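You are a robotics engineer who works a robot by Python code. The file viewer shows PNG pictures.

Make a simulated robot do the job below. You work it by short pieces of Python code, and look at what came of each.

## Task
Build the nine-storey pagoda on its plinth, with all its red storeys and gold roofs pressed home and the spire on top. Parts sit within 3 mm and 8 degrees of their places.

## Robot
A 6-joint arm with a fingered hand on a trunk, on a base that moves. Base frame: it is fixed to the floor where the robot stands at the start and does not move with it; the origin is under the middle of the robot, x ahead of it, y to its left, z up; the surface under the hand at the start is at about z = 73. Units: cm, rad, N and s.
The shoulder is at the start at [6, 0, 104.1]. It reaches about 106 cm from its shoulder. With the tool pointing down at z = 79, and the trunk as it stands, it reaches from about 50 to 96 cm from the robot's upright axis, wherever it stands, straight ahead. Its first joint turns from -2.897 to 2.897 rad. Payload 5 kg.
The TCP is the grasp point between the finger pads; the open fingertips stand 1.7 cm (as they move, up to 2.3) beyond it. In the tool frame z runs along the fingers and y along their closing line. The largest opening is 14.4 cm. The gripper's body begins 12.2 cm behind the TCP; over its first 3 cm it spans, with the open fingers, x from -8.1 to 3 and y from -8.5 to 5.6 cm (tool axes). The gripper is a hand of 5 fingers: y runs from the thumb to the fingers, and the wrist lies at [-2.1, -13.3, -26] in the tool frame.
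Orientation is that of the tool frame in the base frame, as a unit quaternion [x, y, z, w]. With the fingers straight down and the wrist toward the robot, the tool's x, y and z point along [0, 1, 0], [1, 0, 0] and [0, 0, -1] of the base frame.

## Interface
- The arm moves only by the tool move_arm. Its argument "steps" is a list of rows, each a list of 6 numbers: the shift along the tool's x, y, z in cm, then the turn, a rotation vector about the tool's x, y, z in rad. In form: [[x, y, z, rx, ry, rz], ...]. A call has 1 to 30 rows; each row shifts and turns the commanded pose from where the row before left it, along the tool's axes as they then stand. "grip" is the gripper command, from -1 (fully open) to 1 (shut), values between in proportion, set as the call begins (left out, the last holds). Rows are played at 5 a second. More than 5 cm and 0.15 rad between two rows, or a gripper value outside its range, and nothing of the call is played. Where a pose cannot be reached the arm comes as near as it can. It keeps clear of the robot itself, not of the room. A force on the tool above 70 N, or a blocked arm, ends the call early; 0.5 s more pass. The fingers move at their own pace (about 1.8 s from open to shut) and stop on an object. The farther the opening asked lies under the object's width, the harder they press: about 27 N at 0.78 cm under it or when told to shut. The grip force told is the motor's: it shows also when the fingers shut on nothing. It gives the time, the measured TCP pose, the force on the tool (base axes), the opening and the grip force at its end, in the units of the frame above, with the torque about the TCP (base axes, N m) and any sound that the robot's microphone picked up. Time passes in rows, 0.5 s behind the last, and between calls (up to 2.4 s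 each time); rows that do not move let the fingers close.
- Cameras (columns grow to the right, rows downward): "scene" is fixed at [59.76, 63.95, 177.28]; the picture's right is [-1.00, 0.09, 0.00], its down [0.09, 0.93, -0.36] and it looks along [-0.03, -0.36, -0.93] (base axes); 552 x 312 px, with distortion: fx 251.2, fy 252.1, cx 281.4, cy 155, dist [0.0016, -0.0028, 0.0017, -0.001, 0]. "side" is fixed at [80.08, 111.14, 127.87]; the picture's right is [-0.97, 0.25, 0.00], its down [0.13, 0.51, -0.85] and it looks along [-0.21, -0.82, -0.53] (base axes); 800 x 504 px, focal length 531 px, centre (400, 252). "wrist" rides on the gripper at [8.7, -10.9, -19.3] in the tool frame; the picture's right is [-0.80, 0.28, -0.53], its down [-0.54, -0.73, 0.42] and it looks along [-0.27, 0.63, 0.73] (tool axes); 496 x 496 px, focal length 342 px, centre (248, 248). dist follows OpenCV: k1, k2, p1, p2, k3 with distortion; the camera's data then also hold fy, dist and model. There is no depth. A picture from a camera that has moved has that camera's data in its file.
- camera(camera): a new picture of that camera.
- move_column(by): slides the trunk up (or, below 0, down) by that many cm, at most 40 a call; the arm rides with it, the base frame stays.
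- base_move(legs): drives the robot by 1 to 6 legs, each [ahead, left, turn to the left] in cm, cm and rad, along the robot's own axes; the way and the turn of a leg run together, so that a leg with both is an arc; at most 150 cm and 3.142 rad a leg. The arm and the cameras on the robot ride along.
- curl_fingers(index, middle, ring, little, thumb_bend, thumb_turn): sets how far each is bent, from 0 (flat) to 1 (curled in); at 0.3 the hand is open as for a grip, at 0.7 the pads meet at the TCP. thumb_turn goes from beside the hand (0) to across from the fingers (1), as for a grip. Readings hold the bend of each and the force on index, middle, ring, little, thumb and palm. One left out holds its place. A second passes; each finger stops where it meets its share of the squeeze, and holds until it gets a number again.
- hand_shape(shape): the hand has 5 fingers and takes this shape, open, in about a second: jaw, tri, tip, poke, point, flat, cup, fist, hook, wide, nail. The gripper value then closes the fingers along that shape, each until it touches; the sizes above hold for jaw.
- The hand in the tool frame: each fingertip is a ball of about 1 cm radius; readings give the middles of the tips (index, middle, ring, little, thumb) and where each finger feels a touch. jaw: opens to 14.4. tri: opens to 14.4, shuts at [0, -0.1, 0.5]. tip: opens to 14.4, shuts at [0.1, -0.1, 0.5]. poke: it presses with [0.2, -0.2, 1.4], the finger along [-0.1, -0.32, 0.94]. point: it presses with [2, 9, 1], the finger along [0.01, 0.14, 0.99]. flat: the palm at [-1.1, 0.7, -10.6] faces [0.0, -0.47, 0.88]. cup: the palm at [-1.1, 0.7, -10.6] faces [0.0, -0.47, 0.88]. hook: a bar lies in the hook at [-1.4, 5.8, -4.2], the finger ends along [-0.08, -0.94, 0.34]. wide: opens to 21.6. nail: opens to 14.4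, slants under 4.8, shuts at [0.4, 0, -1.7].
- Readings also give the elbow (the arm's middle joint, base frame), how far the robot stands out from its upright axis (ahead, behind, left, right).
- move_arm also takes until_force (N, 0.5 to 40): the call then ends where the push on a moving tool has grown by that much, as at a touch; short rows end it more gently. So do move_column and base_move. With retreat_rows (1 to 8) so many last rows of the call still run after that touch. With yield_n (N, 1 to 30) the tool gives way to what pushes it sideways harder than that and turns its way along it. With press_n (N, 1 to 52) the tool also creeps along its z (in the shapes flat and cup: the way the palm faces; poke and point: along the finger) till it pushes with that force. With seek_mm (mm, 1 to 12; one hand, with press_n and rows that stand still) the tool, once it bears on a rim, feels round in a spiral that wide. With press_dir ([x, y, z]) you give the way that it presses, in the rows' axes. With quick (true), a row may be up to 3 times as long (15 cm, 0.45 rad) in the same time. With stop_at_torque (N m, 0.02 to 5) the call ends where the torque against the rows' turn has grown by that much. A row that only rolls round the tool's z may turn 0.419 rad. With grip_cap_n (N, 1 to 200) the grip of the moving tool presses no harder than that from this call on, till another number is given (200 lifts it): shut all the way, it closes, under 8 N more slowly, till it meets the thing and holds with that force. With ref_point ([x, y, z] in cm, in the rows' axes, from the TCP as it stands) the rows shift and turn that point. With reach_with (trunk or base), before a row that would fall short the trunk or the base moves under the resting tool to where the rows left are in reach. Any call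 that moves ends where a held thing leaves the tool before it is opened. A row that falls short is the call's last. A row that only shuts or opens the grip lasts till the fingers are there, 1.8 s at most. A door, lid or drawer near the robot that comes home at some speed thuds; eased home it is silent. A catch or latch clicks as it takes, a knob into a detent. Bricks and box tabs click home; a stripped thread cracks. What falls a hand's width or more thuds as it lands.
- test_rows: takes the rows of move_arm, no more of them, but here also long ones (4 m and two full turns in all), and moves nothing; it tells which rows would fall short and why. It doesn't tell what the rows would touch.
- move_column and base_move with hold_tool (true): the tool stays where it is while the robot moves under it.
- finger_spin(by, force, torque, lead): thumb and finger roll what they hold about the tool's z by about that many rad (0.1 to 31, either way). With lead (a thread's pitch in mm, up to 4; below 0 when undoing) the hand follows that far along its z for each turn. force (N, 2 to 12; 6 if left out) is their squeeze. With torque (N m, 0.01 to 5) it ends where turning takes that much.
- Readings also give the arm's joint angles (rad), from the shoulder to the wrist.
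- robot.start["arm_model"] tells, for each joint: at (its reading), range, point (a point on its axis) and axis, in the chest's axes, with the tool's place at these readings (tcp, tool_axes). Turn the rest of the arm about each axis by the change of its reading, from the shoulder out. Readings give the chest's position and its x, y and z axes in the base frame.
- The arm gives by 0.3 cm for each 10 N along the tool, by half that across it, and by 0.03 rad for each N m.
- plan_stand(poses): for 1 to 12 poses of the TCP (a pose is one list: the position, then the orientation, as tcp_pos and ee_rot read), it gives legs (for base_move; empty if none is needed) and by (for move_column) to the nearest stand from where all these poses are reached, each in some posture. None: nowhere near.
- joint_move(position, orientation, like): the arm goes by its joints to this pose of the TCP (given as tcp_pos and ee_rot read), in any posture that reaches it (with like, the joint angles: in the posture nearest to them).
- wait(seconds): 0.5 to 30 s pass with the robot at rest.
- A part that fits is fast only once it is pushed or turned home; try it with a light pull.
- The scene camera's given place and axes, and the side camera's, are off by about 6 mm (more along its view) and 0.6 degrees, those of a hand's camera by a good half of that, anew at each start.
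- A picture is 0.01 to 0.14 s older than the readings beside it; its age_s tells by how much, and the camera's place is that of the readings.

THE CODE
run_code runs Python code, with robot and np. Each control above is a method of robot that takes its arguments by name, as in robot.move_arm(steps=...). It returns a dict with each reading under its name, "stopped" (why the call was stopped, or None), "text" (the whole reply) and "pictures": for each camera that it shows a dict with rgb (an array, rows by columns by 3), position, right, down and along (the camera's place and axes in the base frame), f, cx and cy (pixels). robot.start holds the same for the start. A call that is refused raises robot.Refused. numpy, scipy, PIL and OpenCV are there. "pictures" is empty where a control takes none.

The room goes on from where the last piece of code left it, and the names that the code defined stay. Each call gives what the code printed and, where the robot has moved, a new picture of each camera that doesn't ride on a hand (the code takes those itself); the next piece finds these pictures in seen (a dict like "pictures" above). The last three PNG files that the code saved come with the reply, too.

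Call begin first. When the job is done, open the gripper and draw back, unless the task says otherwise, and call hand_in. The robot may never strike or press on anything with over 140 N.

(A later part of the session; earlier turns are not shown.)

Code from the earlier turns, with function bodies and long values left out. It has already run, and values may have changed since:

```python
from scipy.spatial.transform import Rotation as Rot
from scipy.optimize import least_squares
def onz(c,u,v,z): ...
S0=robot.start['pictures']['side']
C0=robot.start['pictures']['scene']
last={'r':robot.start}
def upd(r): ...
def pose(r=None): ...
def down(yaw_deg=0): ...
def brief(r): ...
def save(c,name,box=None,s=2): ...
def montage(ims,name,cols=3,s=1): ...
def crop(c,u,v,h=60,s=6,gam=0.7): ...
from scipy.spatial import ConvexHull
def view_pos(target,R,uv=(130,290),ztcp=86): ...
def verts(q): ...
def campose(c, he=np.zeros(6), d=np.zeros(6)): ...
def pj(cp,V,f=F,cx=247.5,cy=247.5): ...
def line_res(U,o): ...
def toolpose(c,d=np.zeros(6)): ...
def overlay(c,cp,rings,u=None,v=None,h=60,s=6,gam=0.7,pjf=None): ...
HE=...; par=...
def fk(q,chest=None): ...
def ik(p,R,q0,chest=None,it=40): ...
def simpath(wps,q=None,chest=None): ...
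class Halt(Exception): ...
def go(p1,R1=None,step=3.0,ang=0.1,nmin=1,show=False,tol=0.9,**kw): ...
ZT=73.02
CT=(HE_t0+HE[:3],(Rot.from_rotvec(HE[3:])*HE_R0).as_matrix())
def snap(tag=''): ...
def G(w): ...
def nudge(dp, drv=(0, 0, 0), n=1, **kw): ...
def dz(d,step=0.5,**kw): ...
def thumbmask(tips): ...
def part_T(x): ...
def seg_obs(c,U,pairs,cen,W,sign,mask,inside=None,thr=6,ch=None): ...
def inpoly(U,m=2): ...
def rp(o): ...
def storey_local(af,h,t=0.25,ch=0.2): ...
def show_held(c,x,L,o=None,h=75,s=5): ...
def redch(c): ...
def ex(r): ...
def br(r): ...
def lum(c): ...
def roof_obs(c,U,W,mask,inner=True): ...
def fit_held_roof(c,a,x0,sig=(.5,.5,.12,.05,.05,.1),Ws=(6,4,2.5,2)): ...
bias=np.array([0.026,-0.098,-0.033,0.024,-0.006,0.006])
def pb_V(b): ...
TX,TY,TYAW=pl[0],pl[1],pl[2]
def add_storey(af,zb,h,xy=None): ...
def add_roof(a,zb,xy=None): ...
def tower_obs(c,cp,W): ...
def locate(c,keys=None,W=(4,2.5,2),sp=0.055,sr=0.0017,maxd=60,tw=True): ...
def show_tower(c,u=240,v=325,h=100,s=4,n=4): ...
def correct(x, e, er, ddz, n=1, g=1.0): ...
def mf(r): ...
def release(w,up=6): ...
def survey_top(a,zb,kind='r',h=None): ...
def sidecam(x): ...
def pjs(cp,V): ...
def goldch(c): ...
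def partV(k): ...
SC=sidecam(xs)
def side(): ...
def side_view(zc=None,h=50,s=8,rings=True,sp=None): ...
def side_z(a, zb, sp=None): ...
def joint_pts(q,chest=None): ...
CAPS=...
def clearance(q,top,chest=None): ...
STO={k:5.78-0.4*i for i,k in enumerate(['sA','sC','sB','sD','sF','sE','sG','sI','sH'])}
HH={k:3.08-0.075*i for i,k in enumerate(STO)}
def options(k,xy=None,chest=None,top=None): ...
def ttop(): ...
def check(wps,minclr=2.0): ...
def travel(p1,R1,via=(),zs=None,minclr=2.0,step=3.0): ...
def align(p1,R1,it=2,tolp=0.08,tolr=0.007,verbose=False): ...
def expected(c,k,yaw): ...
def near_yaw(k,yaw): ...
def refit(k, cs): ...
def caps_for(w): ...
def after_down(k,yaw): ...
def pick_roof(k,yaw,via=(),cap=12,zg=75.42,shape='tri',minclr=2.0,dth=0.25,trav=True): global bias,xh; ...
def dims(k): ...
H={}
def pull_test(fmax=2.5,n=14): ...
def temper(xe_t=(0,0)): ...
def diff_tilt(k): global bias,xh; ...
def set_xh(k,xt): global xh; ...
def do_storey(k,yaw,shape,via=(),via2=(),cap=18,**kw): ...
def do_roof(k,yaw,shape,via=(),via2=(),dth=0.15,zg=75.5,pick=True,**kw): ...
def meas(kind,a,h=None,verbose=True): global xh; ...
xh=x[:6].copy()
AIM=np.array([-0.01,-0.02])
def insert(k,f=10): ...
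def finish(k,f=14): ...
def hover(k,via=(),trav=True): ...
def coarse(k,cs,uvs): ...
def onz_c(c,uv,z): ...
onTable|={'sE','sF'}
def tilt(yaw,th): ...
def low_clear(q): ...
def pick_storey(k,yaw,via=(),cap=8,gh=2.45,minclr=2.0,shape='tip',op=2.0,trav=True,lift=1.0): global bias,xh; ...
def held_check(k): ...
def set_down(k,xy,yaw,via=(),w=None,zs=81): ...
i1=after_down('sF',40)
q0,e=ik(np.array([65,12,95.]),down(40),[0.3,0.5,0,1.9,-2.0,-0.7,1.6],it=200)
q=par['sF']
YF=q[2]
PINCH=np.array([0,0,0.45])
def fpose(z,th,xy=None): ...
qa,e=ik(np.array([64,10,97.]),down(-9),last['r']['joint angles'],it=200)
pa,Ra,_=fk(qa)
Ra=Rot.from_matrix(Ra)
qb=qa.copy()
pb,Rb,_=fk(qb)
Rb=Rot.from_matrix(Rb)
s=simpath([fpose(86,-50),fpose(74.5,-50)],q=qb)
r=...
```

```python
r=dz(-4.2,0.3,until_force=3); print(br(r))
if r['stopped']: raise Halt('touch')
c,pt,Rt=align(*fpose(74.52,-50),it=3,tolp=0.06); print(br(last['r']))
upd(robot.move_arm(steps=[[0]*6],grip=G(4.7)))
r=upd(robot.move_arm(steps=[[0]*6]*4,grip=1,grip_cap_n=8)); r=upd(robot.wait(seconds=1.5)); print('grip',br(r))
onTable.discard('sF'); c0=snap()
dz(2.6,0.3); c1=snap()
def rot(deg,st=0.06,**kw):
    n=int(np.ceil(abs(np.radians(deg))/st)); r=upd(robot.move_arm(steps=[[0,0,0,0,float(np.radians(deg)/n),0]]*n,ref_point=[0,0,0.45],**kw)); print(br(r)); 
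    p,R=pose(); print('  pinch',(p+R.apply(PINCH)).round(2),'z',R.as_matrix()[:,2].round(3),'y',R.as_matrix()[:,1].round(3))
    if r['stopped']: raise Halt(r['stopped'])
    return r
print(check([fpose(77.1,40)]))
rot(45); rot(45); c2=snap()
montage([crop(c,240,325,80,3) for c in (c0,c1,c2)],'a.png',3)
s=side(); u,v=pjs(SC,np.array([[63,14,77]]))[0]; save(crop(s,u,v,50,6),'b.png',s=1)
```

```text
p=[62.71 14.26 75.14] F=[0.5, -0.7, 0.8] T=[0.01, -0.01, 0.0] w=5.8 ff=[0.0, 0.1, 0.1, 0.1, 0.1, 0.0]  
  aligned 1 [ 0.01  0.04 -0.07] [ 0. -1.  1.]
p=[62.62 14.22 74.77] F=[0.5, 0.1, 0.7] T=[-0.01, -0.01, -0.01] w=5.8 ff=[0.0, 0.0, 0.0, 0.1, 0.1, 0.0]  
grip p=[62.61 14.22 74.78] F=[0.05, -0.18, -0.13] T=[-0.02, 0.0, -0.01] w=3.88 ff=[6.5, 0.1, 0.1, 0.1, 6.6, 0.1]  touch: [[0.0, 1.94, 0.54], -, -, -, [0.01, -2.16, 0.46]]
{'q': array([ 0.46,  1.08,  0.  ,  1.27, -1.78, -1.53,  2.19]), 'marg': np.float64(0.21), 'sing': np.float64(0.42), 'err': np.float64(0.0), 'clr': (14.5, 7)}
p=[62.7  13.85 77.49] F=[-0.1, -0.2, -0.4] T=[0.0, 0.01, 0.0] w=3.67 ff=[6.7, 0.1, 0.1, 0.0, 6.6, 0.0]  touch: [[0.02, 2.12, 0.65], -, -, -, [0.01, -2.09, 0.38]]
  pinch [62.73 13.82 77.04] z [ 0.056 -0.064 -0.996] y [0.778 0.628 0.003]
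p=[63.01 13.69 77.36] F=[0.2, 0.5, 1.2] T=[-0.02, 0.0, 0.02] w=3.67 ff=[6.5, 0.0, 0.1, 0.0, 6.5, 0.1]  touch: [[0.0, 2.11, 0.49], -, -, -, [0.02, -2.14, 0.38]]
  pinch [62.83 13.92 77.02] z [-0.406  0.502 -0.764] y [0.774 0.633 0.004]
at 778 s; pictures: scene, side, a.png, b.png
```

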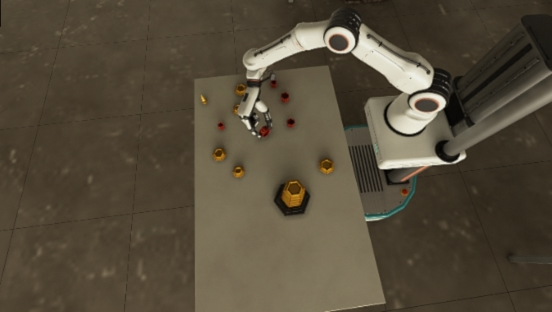

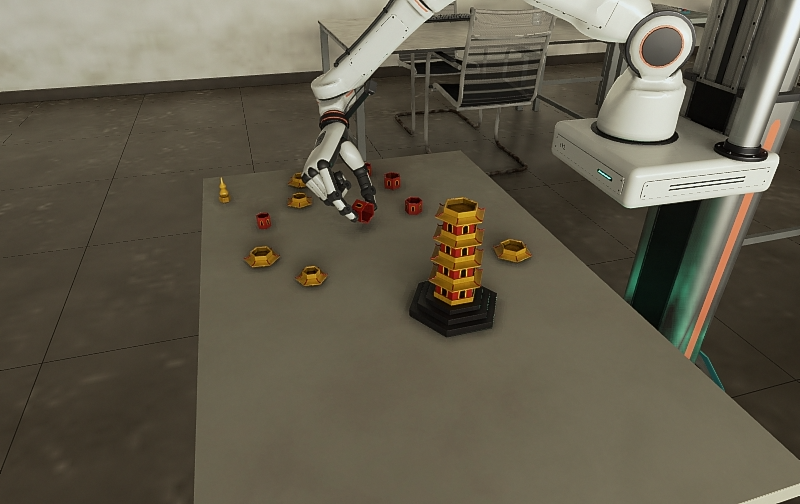

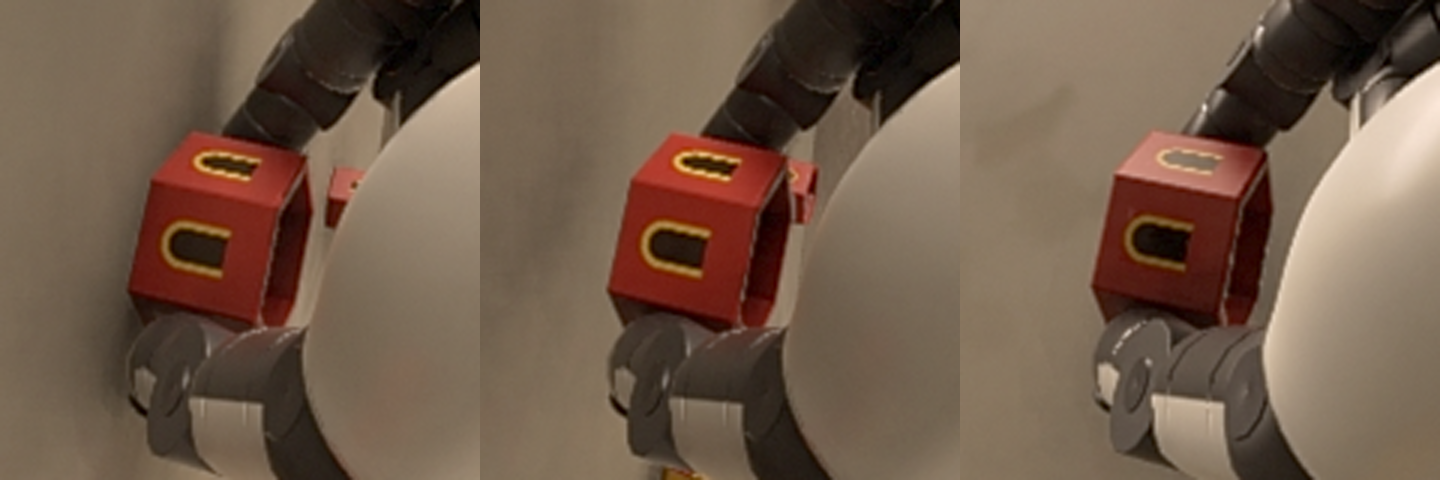

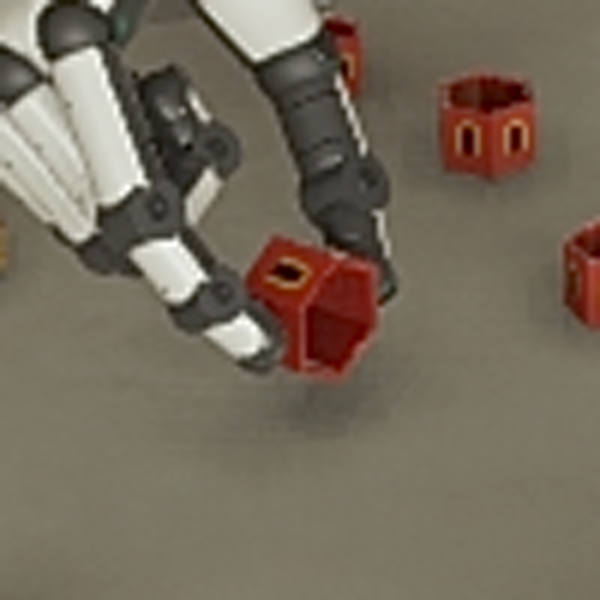

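```python
r=dz(-1.0,0.25,until_force=3); r=dz(-1.0,0.08,until_force=2); print(br(r))
c=snap(); p,R=toolpose(c,locate(c)); P0=p+R.apply(PINCH); print('pinch',P0.round(2))
if not r['stopped'] or abs(P0[2]-75.43)>0.25: raise Halt('unexpected')
r=upd(robot.move_arm(steps=[[0]*6]*2,grip=G(4.75))); print(br(r),r['fingertips'][0],r['fingertips'][4])
ims=[crop(snap(),240,325,70,3)]
P0[2]=75.45
for i in range(4):
    rot(-22.5,st=0.045); c=snap(); p,R=toolpose(c,locate(c)); e=P0-p-R.apply(PINCH); print('  e',e.round(2))
    if np.linalg.norm(e)>0.1: nudge(e*0.7)
    ims.append(crop(c,240,325,70,3))
montage(ims,'a.png',3)
s=side(); u,v=pjs(SC,np.array([[63,14,76]]))[0]; save(crop(s,u,v,50,6),'b.png',s=1)
```

```text
p=[62.97 13.67 75.98] F=[-0.4, 0.4, 0.2] T=[0.0, 0.03, 0.02] w=3.68 ff=[6.9, 0.0, 0.0, 0.1, 6.9, 0.0] STOP:stopped in row 8: the force on the tool changed by as much a touch: [[-0.01, 2.09, 0.52], -, -, -, [-0.03, -2.09, 0.38]]
pinch [62.93 13.83 75.51]
p=[62.96 13.67 75.97] F=[0.33, -0.07, 0.08] T=[0.02, -0.01, -0.02] w=4.7 ff=[0.0, 0.1, 0.0, 0.0, 0.1, 0.0]   [-0.02, 3.46, 0.61] [0.07, -3.47, 0.4]
p=[62.76 13.9  75.79] F=[-0.8, 0.0, -0.1] T=[0.01, -0.02, 0.0] w=4.7 ff=[0.1, 0.0, 0.0, 0.0, 0.1, 0.0]  
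  pinch [62.68 14.01 75.36] z [-0.186  0.235 -0.954] y [0.774 0.633 0.005]
  e [ 0.07 -0.17 -0.04]
p=[62.79 13.86 75.9 ] F=[0.0, -0.8, 0.0] T=[0.03, 0.01, 0.0] w=4.7 ff=[0.1, 0.0, 0.0, 0.0, 0.0, 0.0]  
  pinch [62.81 13.83 75.45] z [ 0.055 -0.062 -0.997] y [0.78  0.626 0.004]
  e [-0.04 -0.09 -0.08]
p=[62.57 13.98 75.75] F=[0.2, 0.0, -0.1] T=[0.01, -0.02, 0.03] w=4.7 ff=[0.0, 0.1, 0.0, 0.0, 0.1, 0.1]  
  pinch [62.7  13.82 75.35] z [ 0.294 -0.359 -0.886] y [0.775 0.631 0.001]
  e [ 0.02 -0.05 -0.06]
p=[62.62 14.16 75.69] F=[0.0, -0.2, 0.5] T=[0.0, 0.02, -0.01] w=4.7 ff=[0.0, 0.0, 0.0, 0.0, 0.0, 0.1]  
  pinch [62.84 13.89 75.4 ] z [ 0.488 -0.593 -0.641] y [0.776 0.63  0.008]
  e [ 0.01 -0.08 -0.09]
at 794 s; pictures: scene, side, a.png, b.png
```

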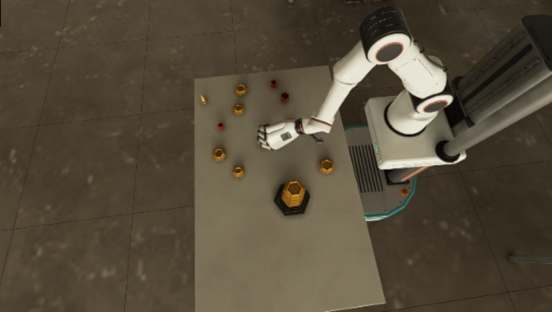

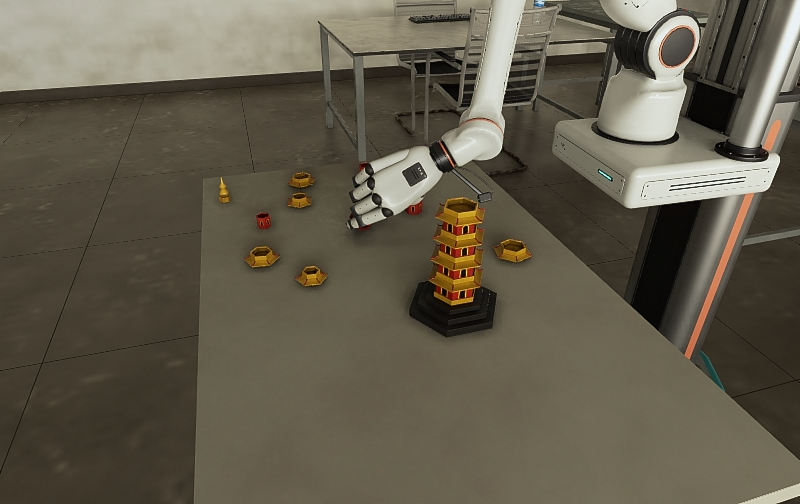

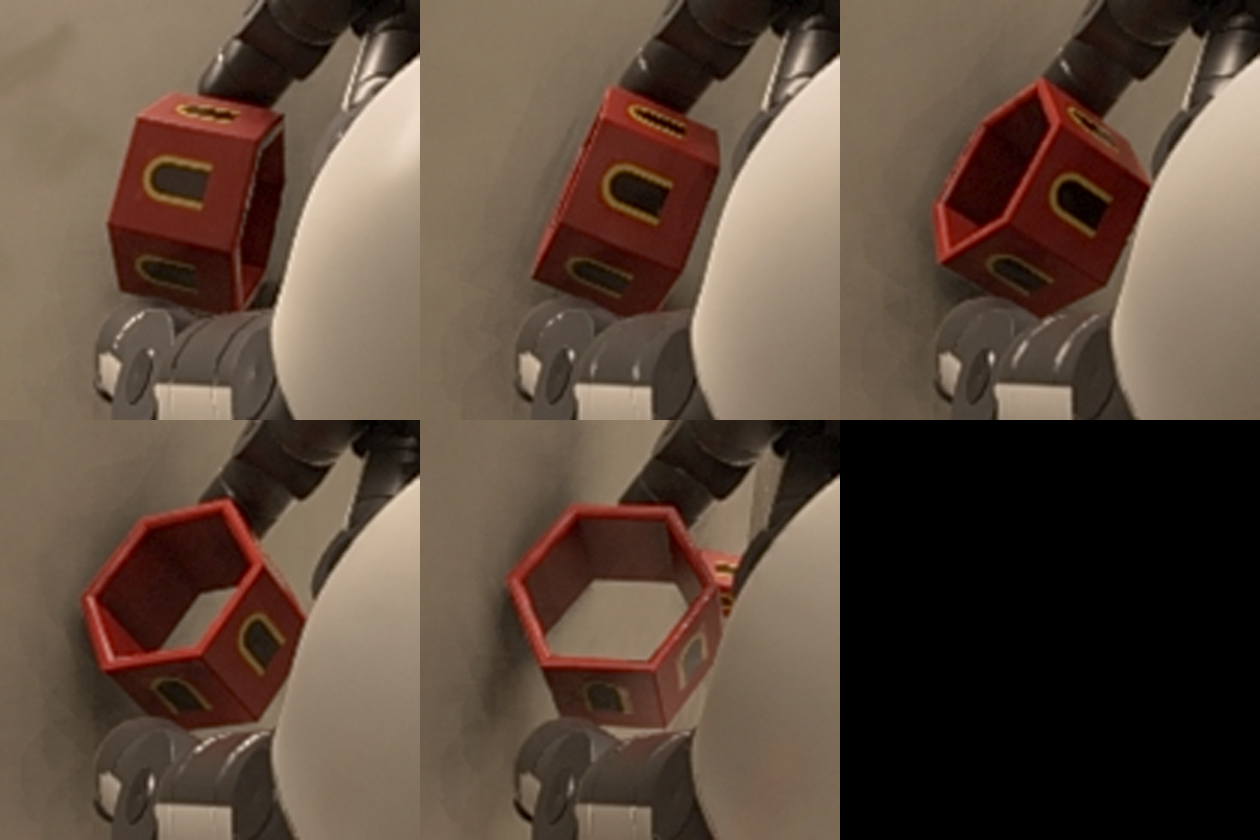

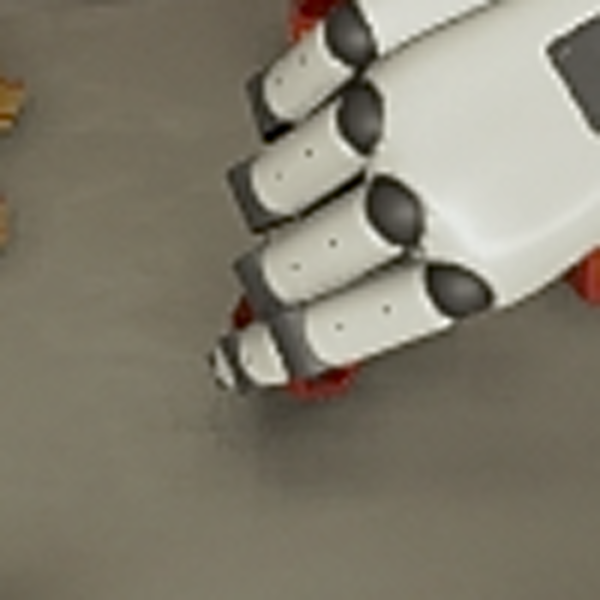

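```python
c=snap(); locate(c); pt,Rt=toolpose(c,c['d']); cp=campose(c,HE,c['d']); a,h=STO['sF'],HH['sF']; L=storey_local(a,h); mask=thumbmask(c['tips'])
Ry=Rot.from_euler('z',YF,degrees=True)   # local x = pinch axis, local y = horizontal across
def lying(t):
    s_,l_,psi,phi=t; R=Ry*Rot.from_rotvec([0,0,psi])*Rot.from_rotvec([0,phi,0])*Rot.from_rotvec([-np.pi/2,0,0])
    V=R.apply(L-[0,0,h/2]); cen=np.r_[P0[:2],0]+Ry.apply([l_,s_,0]); cen[2]=ZT-V[:12,2].min(); return V+cen,cen,R
best=None
for ph in (0.1,0.2,0.3):
  for l0 in (0.2,0.5):
    t=np.array([0,l0,0,ph])
    for W in (7,5,3,2):
        U=pj(cp,lying(t)[0]); hv=ConvexHull(U[:12]).vertices
        o=seg_obs(c,U,list(zip(hv,np.roll(hv,-1))),U[:12].mean(0),W,-1,mask,ch=redch(c))+seg_obs(c,U,rp(12),U[12:18].mean(0),W,1,mask,inpoly(U[18:24]),ch=redch(c))+seg_obs(c,U,rp(18),U[18:24].mean(0),W,1,mask,inpoly(U[12:18]),ch=redch(c))
        o=np.array(o); s=least_squares(lambda t:line_res(pj(cp,lying(t)[0]),o),t,loss='cauchy',f_scale=W/4); t=s.x
    print(t.round(2),np.median(abs(s.fun)).round(2),len(o))
    if best is None or (abs(s.fun)<0.5).sum()>best[0]: best=((abs(s.fun)<0.5).sum(),t)
V,cen,R=lying(best[1]); print('centre - pinch (pinch axis, across, z):',Ry.inv().apply(cen-pt-Rt.apply(PINCH)).round(2),'roll',np.degrees(best[1][3]).round(1),'yaw',np.degrees(best[1][2]).round(1))
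save(overlay(c,cp,[V[:6],V[6:12]],240,325,h=70,s=5),'a.png',s=1)
```

```text
[ 0.29  0.14 -0.03  0.19] 0.23 105
[ 0.29  0.14 -0.03  0.19] 0.23 105
[ 0.29  0.14 -0.03  0.19] 0.23 105
[ 0.29  0.14 -0.03  0.19] 0.23 105
[ 0.29  0.14 -0.03  0.19] 0.23 105
[ 0.29  0.14 -0.03  0.19] 0.23 105
centre - pinch (pinch axis, across, z): [ 0.26  0.38 -0.06] roll 10.9 yaw -1.8
at 794 s; pictures: a.png
```

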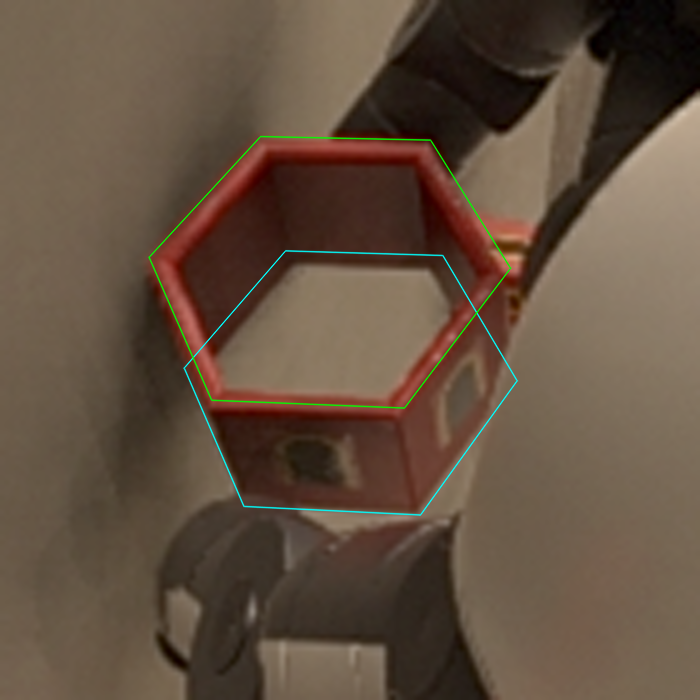

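```python
nudge(Ry.apply([-0.2,0.55,0.03]),n=4)
upd(robot.move_arm(steps=[[0]*6]*3,grip=G(4.3)))
r=upd(robot.move_arm(steps=[[0]*6]*4,grip=1,grip_cap_n=7)); r=upd(robot.wait(seconds=1.5)); print('grip',br(r))
dz(0.6,0.2); r=upd(robot.wait(seconds=1)); print(br(r))
c=snap(); pt,Rt=toolpose(c,c['d0'])
R0=Rt.inv()*Ry*Rot.from_rotvec([-np.pi/2,0,0]); p0=PINCH-R0.apply([0,0,1.5])
def fit_free(c,p0,R0):
    mask=thumbmask(c['tips']); t=np.zeros(6); sg=np.array([.4,.3,.4,.1,.1,.1]); V_=lambda t:PINCH+t[:3]+Rot.from_rotvec(t[3:]).apply(p0-PINCH+R0.apply(L))
    for W in (7,5,3,2):
        U=pj(CT,V_(t)); hv=ConvexHull(U[:12]).vertices
        o=seg_obs(c,U,list(zip(hv,np.roll(hv,-1))),U[:12].mean(0),W,-1,mask,ch=redch(c))+seg_obs(c,U,rp(12),U[12:18].mean(0),W,1,mask,inpoly(U[18:24]),ch=redch(c))+seg_obs(c,U,rp(18),U[18:24].mean(0),W,1,mask,inpoly(U[12:18]),ch=redch(c))
        o=np.array(o)
        def res(t):
            r=line_res(pj(CT,V_(t)),o)/0.5; k=max(1,W/2.5); return np.r_[np.sign(r)*k*np.sqrt(np.log1p((r/k)**2))*0.6,t/sg]
        t=least_squares(res,t).x
    R=Rot.from_rotvec(t[3:])*R0; p=PINCH+t[:3]+Rot.from_rotvec(t[3:]).apply(p0-PINCH)
    print('t',t.round(3),'mad',np.median(abs(line_res(pj(CT,V_(t)),o))).round(2),'pinch in part frame',R.inv().apply(PINCH-p).round(2)); return p,R,V_(t)
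pp,RR,V=fit_free(c,p0,R0); save(overlay(c,CT,[V[:6],V[6:12]],240,325,h=70,s=5),'a.png',s=1)
```

```text
grip p=[62.08 14.25 75.86] F=[0.11, -0.05, -0.02] T=[0.0, -0.02, 0.02] w=3.97 ff=[6.5, 0.0, 0.0, 0.0, 6.4, 0.0]  touch: [[0.01, 2.18, 0.52], -, -, -, [0.03, -2.06, 0.37]]
p=[62.1  14.17 76.28] F=[0.24, -0.17, -0.23] T=[-0.03, 0.0, 0.0] w=3.97 ff=[6.6, 0.0, 0.1, 0.0, 6.4, 0.0]  touch: [[0.05, 2.23, 0.56], -, -, -, [0.03, -2.04, 0.32]]
t [ 0.093 -0.015  0.071 -0.001 -0.017  0.072] mad 0.19 pinch in part frame [ 0.02 -0.12  1.49]
at 801 s; pictures: scene, side, a.png
```

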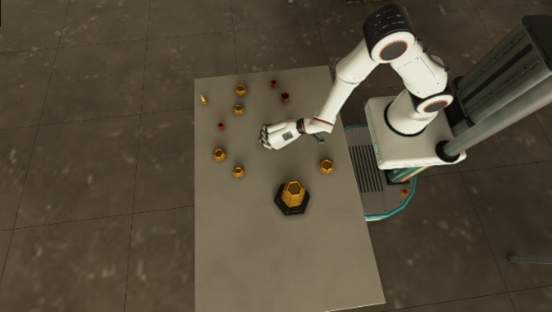

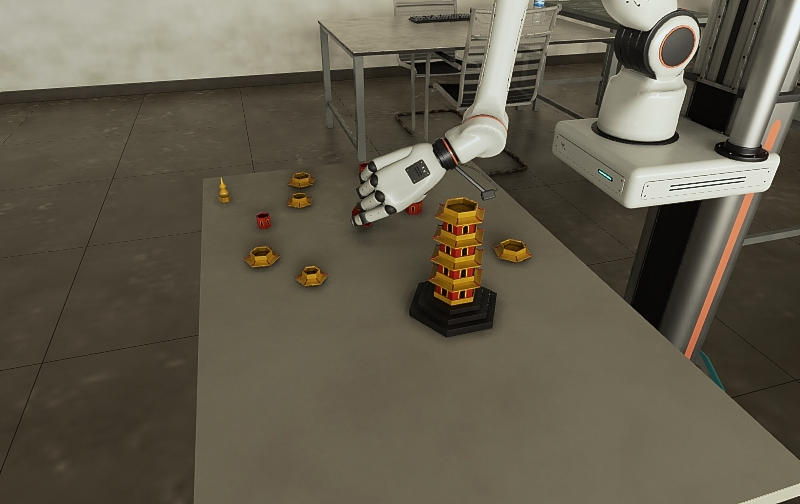

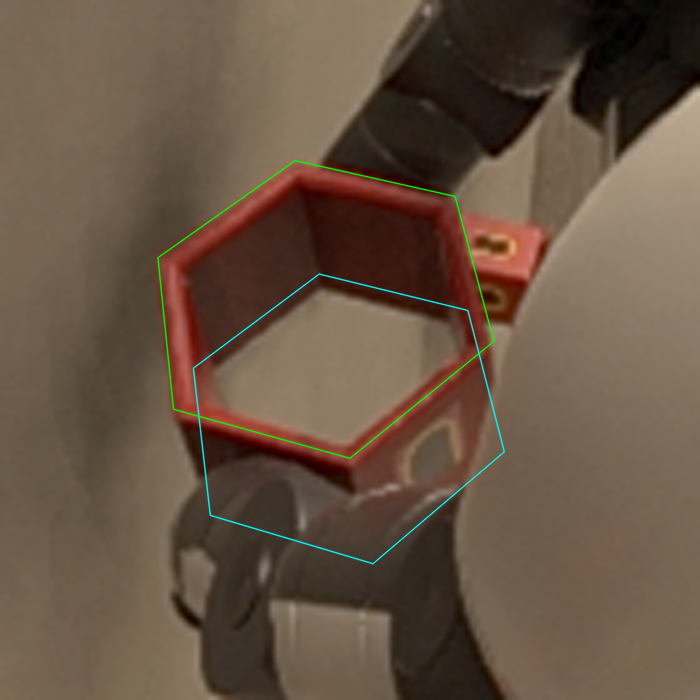

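```python
dz(1.3,0.3); rot(45); rot(45)
c=snap(); pp,RR,V=fit_free(c,pp,RR); pt,Rt=toolpose(c,c['d0']); zax=(Rt*RR).as_matrix()[:,2]; print('part axis',zax.round(3),'base',(pt+Rt.apply(pp)).round(2))
if zax[2]<0.99: raise Halt('not level')
nudge([0,0,0],np.cross(zax,[0,0,1]),n=2)
zb=(pt+Rt.apply(pp))[2]; r=dz(ZT+0.6-zb,0.3,until_force=3); print(br(r))
r=dz(-1.0,0.08,until_force=2); print(br(r))
if not r['stopped']: raise Halt('no touch')
p,R=pose(); base=p+R.apply(pp); xax=(R*RR).as_matrix()[:,0]; print(base.round(2))
par['sF'][:3]=[base[0],base[1],np.degrees(np.arctan2(xax[1],xax[0]))%60]
release(6,8)
c1=snap(); save(refit('sF',[c1]),'a.png',s=1)
s=side(); u,v=pjs(SC,np.array([[63,14,75]]))[0]; save(crop(s,u,v,30,10),'b.png',s=1); print(last['r']['joint angles'])
```

```text
p=[62.17 14.1  77.74] F=[0.3, -0.7, 0.1] T=[-0.01, 0.02, 0.01] w=3.91 ff=[5.7, 0.0, 0.1, 0.0, 5.6, 0.1]  touch: [[0.02, 2.09, 0.55], -, -, -, [-0.08, -2.1, 0.41]]
  pinch [62.2  14.07 77.29] z [ 0.059 -0.066 -0.996] y [0.776 0.631 0.005]
p=[62.56 13.76 77.69] F=[-0.1, 0.2, 0.0] T=[-0.02, -0.04, -0.01] w=4.08 ff=[6.0, 0.1, 0.1, 0.0, 6.1, 0.0]  touch: [[0.06, 2.21, 0.59], -, -, -, [-0.09, -1.97, 0.42]]
  pinch [62.38 13.98 77.34] z [-0.403  0.499 -0.767] y [ 0.778  0.629 -0.   ]
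t [-0.073  0.117  0.158 -0.019 -0.014 -0.005] mad 0.13 pinch in part frame [-0.1  -0.17  1.66]
part axis [0.006 0.04  0.999] base [62.42 14.08 75.69]
p=[62.63 13.69 75.53] F=[0.3, 0.7, -0.6] T=[0.01, -0.04, -0.04] w=4.08 ff=[6.0, 0.1, 0.1, 0.0, 6.1, 0.0]  touch: [[0.04, 2.18, 0.42], -, -, -, [-0.1, -2.06, 0.44]]
p=[62.56 13.77 75.15] F=[0.4, 0.1, 1.0] T=[-0.02, 0.01, 0.03] w=4.13 ff=[6.3, 0.1, 0.0, 0.1, 6.0, 0.0] STOP:stopped in row 9: the force on the tool changed by as much a touch: [[0.05, 2.18, 0.53], -, -, -, [0.03, -2.0, 0.44]]
[62.36 14.22 73.16]
rel p=[62.56 13.77 75.13] F=[0.08, -0.1, 0.24] T=[-0.01, -0.01, -0.03] w=6.05 ff=[0.1, 0.1, 0.0, 0.0, 0.2, 0.1]  
refit sF [62.36 14.22 35.67] -> [62.42 14.18 34.69] mad 0.06 11
[0.471, 0.974, 0.0, 1.344, -1.728, -1.609, 2.227]
at 818 s; pictures: scene, side, a.png, b.png
```

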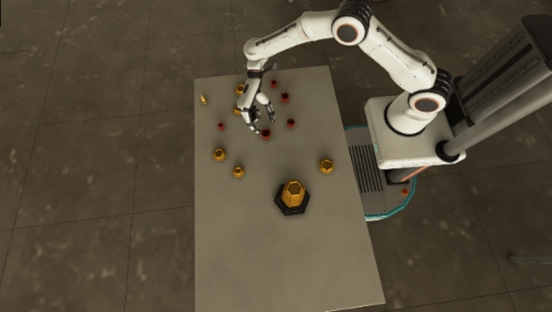

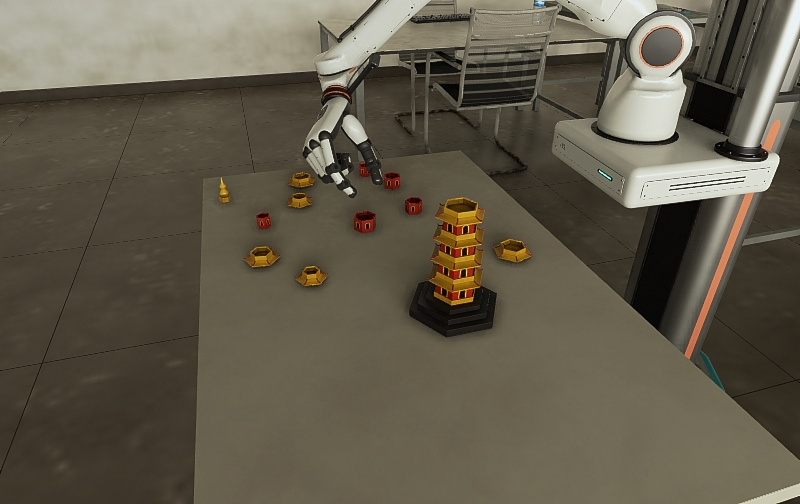

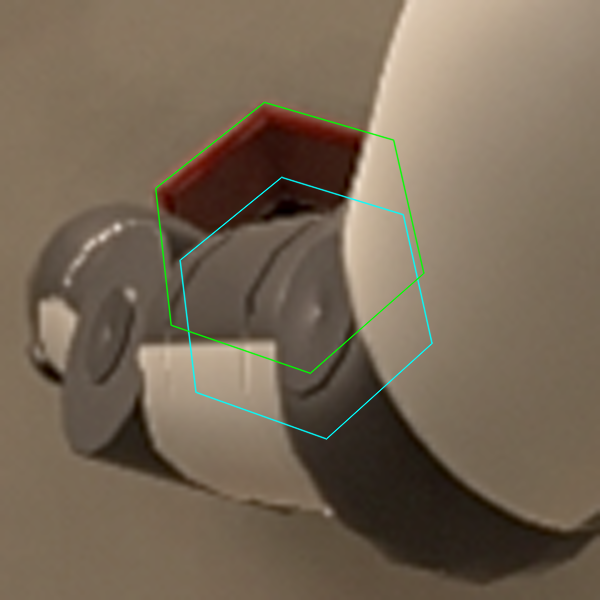

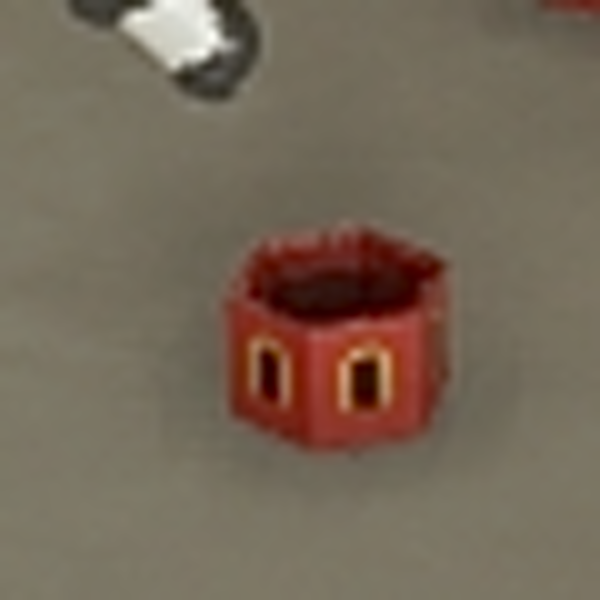

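```python
wps=[fpose(88,40),fpose(88,-50),(pb,Rb)]; print(check(wps))
for p,R in wps: go(p,R)
print(last['r']['joint angles'])
r=upd(robot.joint_move(position=[float(x) for x in pa],orientation=[float(x) for x in Ra.as_quat()],like=[float(x) for x in qa])); print(brief(r),r['joint angles'])
print(check([([60,10,94],down(-50))])); go([60,10,94],down(-50)); r=upd(robot.move_column(by=-5)); print(brief(r),r['trunk travel left (down, up)'])
cs=[]
for yw,uv,z in [(-50,(170,290),84),(-80,(170,300),84)]:
    p=view_pos([62.4,14.2,74],down(yw),uv,z); print(check([(p,down(yw))])); go(p,down(yw)); cs.append(snap())
save(refit('sF',cs),'a.png',s=1); print('\n'.join(options('sF',top=ttop())))
```

```text
{'q': array([ 0.21,  0.16,  0.  ,  2.02,  0.01, -0.4 , -0.01]), 'marg': np.float64(0.13), 'sing': np.float64(0.26), 'err': np.float64(0.0), 'clr': (15.4, 7)}
[0.22, 0.164, 0.0, 2.016, -0.005, -0.4, 0.014]
p=[64.   11.12 97.13] yaw=-20.4 z=[ 0.014  0.148 -0.989] F=[0.9, 0.1, -0.4] T=[0.01, 0.0, 0.02] w=6.07 ff=0.0 stop=None [0.216, 0.161, 0.0, 2.023, 0.007, 0.393, 0.0]
{'q': array([ 0.02,  0.17,  0.  ,  2.1 , -1.09,  0.71,  1.36]), 'marg': np.float64(0.46), 'sing': np.float64(0.38), 'err': np.float64(0.0), 'clr': (25.1, 9)}
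p=[59.92  9.88 89.19] yaw=-49.8 z=[-0.006 -0.002 -1.   ] F=[-0.3, -1.0, 1.0] T=[0.01, 0.0, 0.0] w=6.07 ff=0.1 stop=None [-45.0, 14.0]
{'q': array([-0.1 ,  0.19,  0.  ,  2.23, -1.25,  0.7 ,  1.67]), 'marg': np.float64(0.34), 'sing': np.float64(0.7), 'err': np.float64(0.0), 'clr': (13.8, 9)}
{'q': array([-0.21,  0.38,  0.  ,  1.96, -1.12,  1.17,  1.79]), 'marg': np.float64(0.33), 'sing': np.float64(0.7), 'err': np.float64(0.0), 'clr': (13.4, 9)}
refit sF [62.42 14.18 34.69] -> [62.48 14.14 35.3 ] mad 0.32 85
yaw -85 (rel -79) e0.0 m0.76 j5 1.10 clr (11.7, 10)
yaw -25 (rel -19) e0.0 m0.42 j5 0.27 clr (10.8, 9)
yaw 35 (rel 41) e0.0 m0.61 j5 0.63 clr (23.1, 0)
at 833 s; pictures: scene, side, a.png
```

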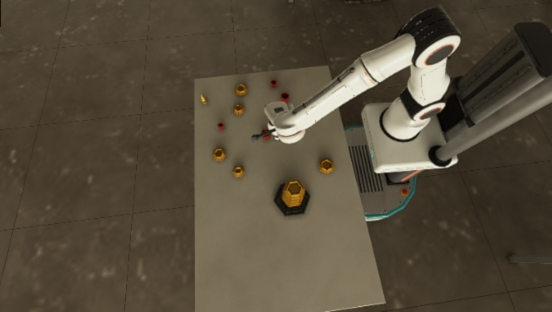

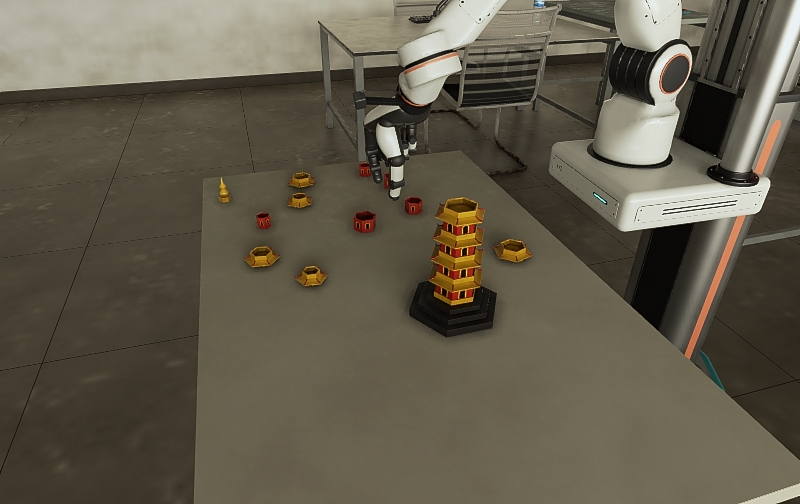

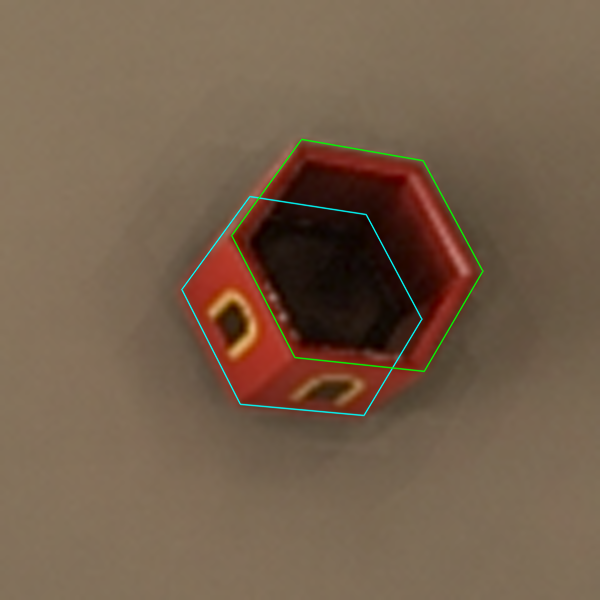

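```python
def hover(k,via=(),trav=True):
    a,h=dims(k); rim=ttop()
    if trav:
        p,R=part_T(xh-bias); Rt=Rot.from_euler('z',TYAW-60,degrees=True)*R.inv(); pt=np.array([TX,TY,rim+4])-Rt.apply(p)
        s=travel(pt,Rt,via,zs=pt[2],minclr=0.5,step=1.3)
        c,x,pw,e,er=meas(k[0],a,h); e=e+AIM
        if np.linalg.norm(e)>0.9 or abs(er).max()>0.06: raise Halt('off')
        correct(x,e,er*0.8,rim+1.8-pw[2],3)
    c,x,pw,e,er=meas(k[0],a,h); e=e+AIM
    for i in range(7):
        correct(x,e,er*0.4,0.7+(rim+0.4-pw[2])*(1 if i==0 else 0.5),2,g=0.55); dz(-0.7,0.25); c,x,pw,e,er=meas(k[0],a,h); e=e+AIM
        if np.linalg.norm(e)<0.06 and abs(er).max()<0.018: break
    H['m']=(c,x,pw,e,er)
    montage([show_held(c,c['xraw'],c['L'],c['o'],h=75,s=4),show_tower(c,h=75,s=4)],'a.png',2)
    return np.linalg.norm(e)
def grip_test(k):
    upd(robot.move_arm(steps=[[0,0,-1.3,0,0,0],[0,0,-1.3,0,0,0],[0]*6,[0,0,1.3,0,0,0],[0,0,1.3,0,0,0],[0]*6,[0,0,-1,0,0,0]]+[[0]*6]*5)); d=held_check(k)
    if abs(d[5])>0.04 or np.linalg.norm(d[:2])>0.12: raise Halt('creep')
def seat(k,via2=()):
    e=hover(k,via2)
    if e>0.11: raise Halt('not aligned')
    ok,zb=insert(k,f=8)
    if ok: finish(k,f=11)
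    else: save(side_view(zc=ttop()),'b.png',s=1); raise Halt('no snap')
def do_storey(k,yaw,via=(),via2=(),cap=8,**kw):
    im=pick_storey(k,yaw,via=via,cap=cap,**kw); save(im,'c.png',s=1)
    if abs(xh[5])>0.07 or abs(xh[3:5]).max()>0.06 or abs(xh[:2]).max()>0.3: raise Halt('odd grip')
    grip_test(k); temper(); seat(k,via2)
do_storey('sF',-85,via2=[(60,25,-55)])
```

```text
{'q': array([-0.14,  0.57,  0.  ,  1.8 , -1.12,  1.15,  1.84]), 'marg': np.float64(0.61), 'sing': np.float64(1.15), 'err': np.float64(0.0), 'clr': (14.0, 10)}
  aligned 1 [-0.03 -0.03 -0.11] [-2.  2. -1.]
  aligned 1 [-0.02 -0.03  0.01] [-1.  3. -2.]
grip p=[62.6  14.1  75.46] F=[0.09, -0.07, 0.07] T=[-0.03, 0.01, 0.01] w=3.62 ff=[7.1, 0.0, 0.0, 0.0, 7.3, 0.0]  touch: [[0.01, 2.06, 0.63], -, -, -, [-0.05, -2.13, 0.44]]
lift p=[62.57 14.25 76.34] F=[0.11, 0.24, 0.0] T=[0.02, 0.02, -0.06] w=3.62 ff=[7.3, 0.0, 0.0, 0.1, 7.3, 0.0]  touch: [[0.03, 2.05, 0.61], -, -, -, [-0.04, -2.08, 0.36]]
exp [-0.035  0.032  2.444 -0.001 -0.003  0.002] fit [-0.081 -0.046  2.459 -0.008 -0.007  0.011] mad 0.12 74
  moved [-0.009  0.019  0.012 -0.003 -0.001 -0.002] mad 0.09 3.62 ff=[7.3, 0.0, 0.0, 0.0, 7.3, 0.0]  touch: [[0.01, 2.13, 0.47], -, -, -, [0.01, -2.1, 0.46]] [-0.04, 2.74, 0.64] [0.09, -3.01, 0.37]
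inhand [-0.037 -0.     2.458  0.001  0.003  0.002] mad 0.1 part [53.31 44.8  96.1 ] err [0.09 0.07] [ -9.  -5. -11.] d [ 0.04  0.   -0.02] n [79, 31, 7, 8, 20]
inhand [-0.027 -0.002  2.456  0.     0.001  0.005] mad 0.12 part [53.47 44.86 94.03] err [-0.07  0.01] [5. 0. 2.] d [ 0.02  0.02 -0.05] n [71, 35, 8, 10, 19]
inhand [-0.003 -0.004  2.453 -0.001  0.01   0.003] mad 0.15 part [53.44 44.84 92.53] err [-0.04  0.03] [-1.  5. -1.] d [-0.04 -0.03 -0.02] n [75, 35, 9, 11, 17]
touch p=[53.51 45.01 93.75] F=[0.2, -0.9, 0.3] T=[0.01, 0.04, -0.01] w=3.74 ff=[7.7, 0.0, 0.0, 0.1, 8.2, 0.1] STOP:stopped in row 18: the force on the tool changed by as much  touch: [[-0.03, 2.13, 0.64], -, -, -, [-0.07, -2.1, 0.33]] | heard: snap
  base z ~ 91.27 rim 92.24
press p=[53.47 44.89 93.58] F=[-0.66, -0.49, 6.83] T=[-0.04, 0.01, 0.03] w=3.83 ff=[8.1, 0.0, 0.0, 0.0, 8.2, 0.0]  touch: [[-0.06, 2.12, 0.56], -, -, -, [-0.02, -2.1, 0.39]]
  base z ~ 91.1 want 91.44 snap True
press2 p=[53.48 44.89 93.53] F=[-0.5, -0.66, 9.85] T=[0.01, -0.01, 0.0] w=3.87 ff=[8.6, 0.0, 0.0, 0.1, 8.6, 0.0]  touch: [[-0.03, 2.12, 0.59], -, -, -, [0.1, -2.07, 0.39]]
pull [(0.05, 5.4), (0.08, 2.9), (0.23, 0.3), (0.26, -2.5)] HELD
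rel p=[53.59 44.88 93.64] F=[0.13, -0.37, 0.15] T=[0.0, 0.01, -0.03] w=6.02 ff=[0.0, 0.0, 0.0, 0.0, 0.0, 0.0]  
d [-0.05  0.01 -0.07] top 94.18
at 880 s; pictures: scene, side, c.png, a.png, b.png
```

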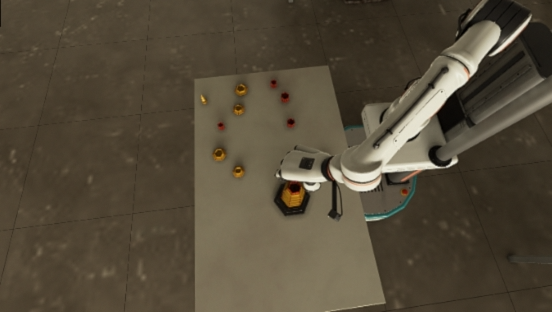

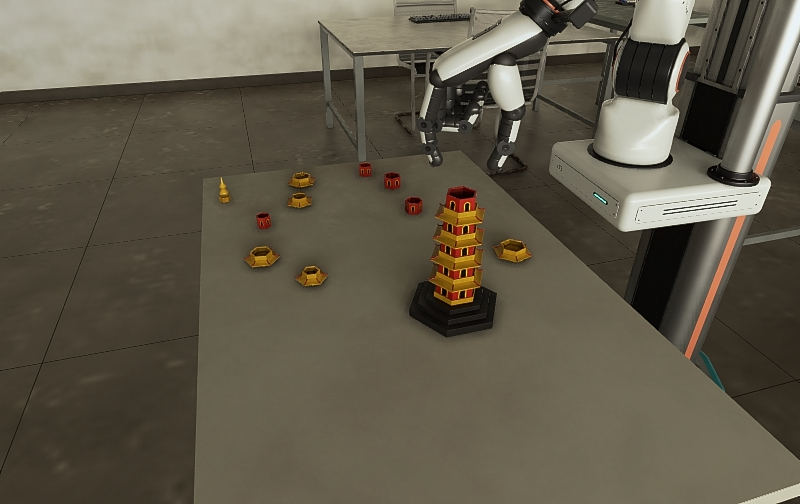

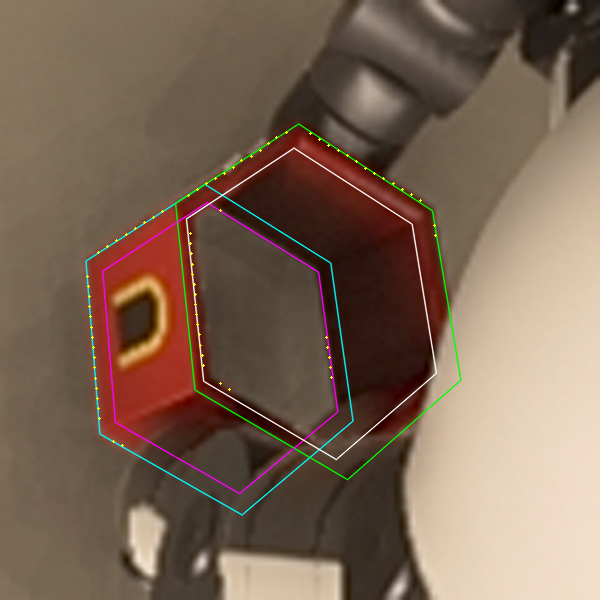

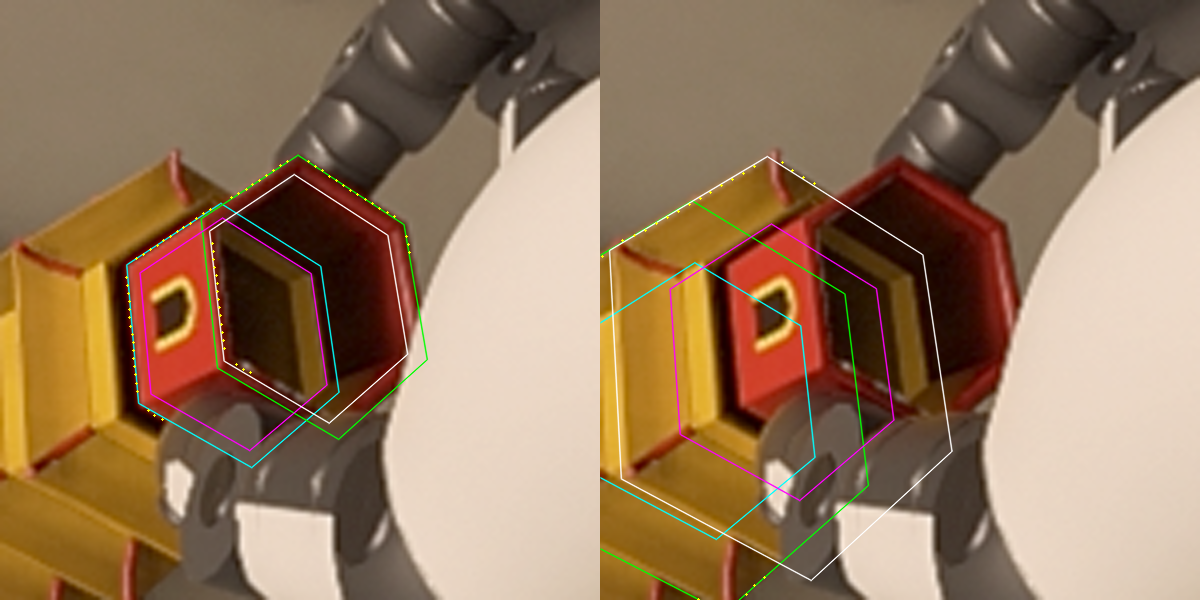

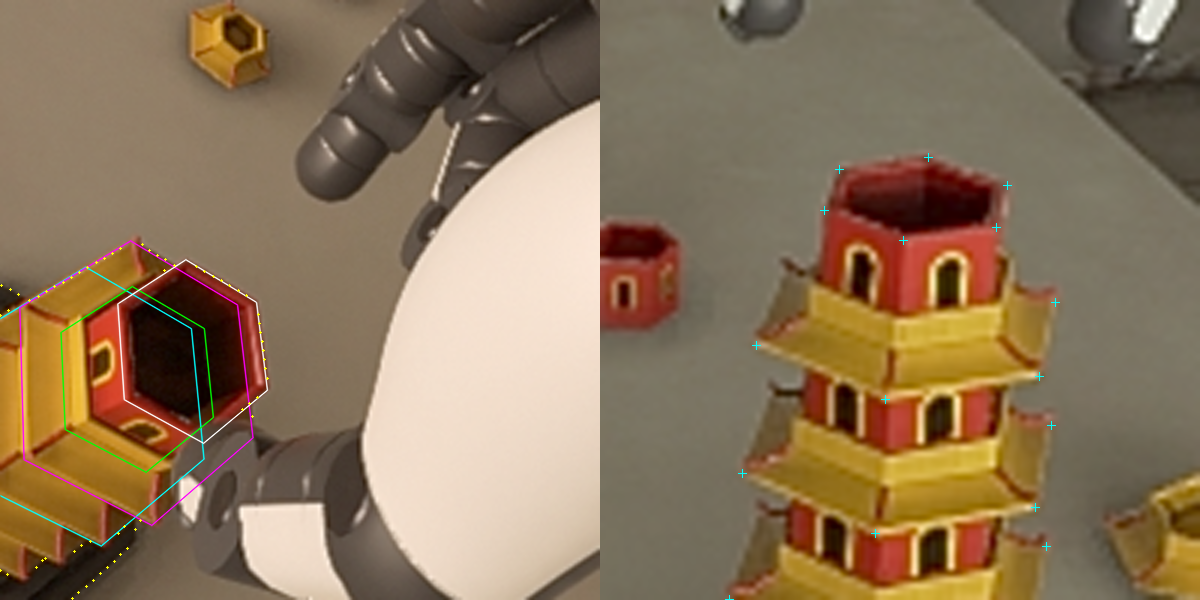

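```python
for uv in [(710,290),(735,397)]: print('side',uv,onz(S0,*uv,0).round(0),onz(S0,*uv,73).round(0))
for uv in [(466,97),(510,259),(497,40),(525,35)]: print('scene',uv,onz(C0,*uv,0).round(0),onz(C0,*uv,73).round(0))
print(onz(S0,757,103,73).round(0))
CAPS[:5]=caps_for(6.7)
for b in [(-10,5),(-12,10),(-8,2)]:
    ch_=(np.array([b[0],b[1],104.13]),np.eye(3)); print(b); print('   '+'\n   '.join(options('rE',chest=ch_,top=ttop())))
    print('   tower',ik(np.array([TX,TY,97]),down(-27.4),[-0.7,0.3,0,1.8,-1,1,1.3],ch_,200)[0].round(2))
```

```text
side (710, 290) [-87. -29.   0.] [ 9. 51. 73.]
side (735, 397) [-52.  22.   0.] [23. 73. 73.]
scene (466, 97) [-104.  -42.    0.] [-37.   2.  73.]
scene (510, 259) [-88.  82.   0.] [-27.  74.  73.]
scene (497, 40) [-154.  -99.    0.] [-66. -32.  73.]
scene (525, 35) [-183. -102.    0.] [-83. -34.  73.]
[-91. -41.  73.]
(-10, 5)
   yaw -11 (rel -40) e0.0 m0.26 j5 0.60 clr (10.3, 0)
   yaw 49 (rel 20) e0.0 m0.22 j5 0.34 clr (8.6, 2)
   yaw 109 (rel 80) e0.0 m0.45 j5 1.04 clr (7.9, 6)
   tower [-0.78  0.58  0.    1.3  -1.06  1.34  1.14]
(-12, 10)
   yaw -71 (rel -94) e0.0 m0.61 j5 1.23 clr (4.9, 9)
   yaw -11 (rel -34) e0.0 m0.21 j5 0.53 clr (10.3, 0)
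   yaw 49 (rel 26) e0.0 m0.22 j5 0.41 clr (8.6, 2)
   yaw 109 (rel 86) e0.0 m0.39 j5 1.11 clr (7.9, 6)
   tower [-0.7   0.52  0.    1.39 -1.04  1.25  1.12]
(-8, 2)
   yaw -11 (rel -44) e0.0 m0.29 j5 0.65 clr (10.3, 0)
   yaw 49 (rel 16) e0.0 m0.21 j5 0.30 clr (8.6, 2)
   yaw 109 (rel 76) e0.0 m0.49 j5 0.99 clr (7.9, 6)
   tower [-0.84  0.6   0.    1.27 -1.08  1.4   1.15]
at 880 s; pictures: none, as the robot has not moved
```

```python
dz(5,2); r=upd(robot.base_move(legs=[[-10,-12,0]])); print(brief(r),r['robot x, y, heading'],ex(r))
cs=[]
for yw,uv,z in [(-15,(150,340),88),(-25,(200,300),84)]:
    p=view_pos([36.8,31.6,74],down(yw),uv,z)
    try: print(p.round(1),travel(p,down(yw),zs=pose()[0][2])); cs.append(snap())
    except Halt as e: print(p.round(1),e)
if cs: save(refit('rE',cs),'a.png',s=1); save(cs[0],'b.png',s=1.5); print([(c['d']-c['d0']).round(3) for c in cs])
```

```text
p=[ 43.65  32.94 104.54] yaw=-27.3 z=[ 0.005 -0.004 -1.   ] F=[0.8, 0.5, 0.2] T=[0.01, -0.01, -0.01] w=6.04 ff=0.1 stop=None [-9.91, 8.02, -0.007] 
[35.4 29.2 88. ] {'q': array([-0.72, -0.05,  0.  ,  2.39, -1.17,  0.75,  1.54]), 'marg': np.float64(0.17), 'sing': np.float64(0.75), 'err': np.float64(0.0), 'clr': (14.3, 0)}
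[31.9 33.  84. ] {'q': array([-0.9 ,  0.1 ,  0.  ,  2.35, -1.21,  0.92,  1.83]), 'marg': np.float64(0.17), 'sing': np.float64(0.75), 'err': np.float64(0.0), 'clr': (14.5, 0)}
refit rE [36.84 31.56 49.47] -> [36.84 31.6  50.58] mad 0.3 125
[array([0.031, 0.066, 0.019, 0.001, 0.   , 0.001]), array([0.048, 0.059, 0.089, 0.002, 0.   , 0.001])]
at 887 s; pictures: scene, side, a.png, b.png
```

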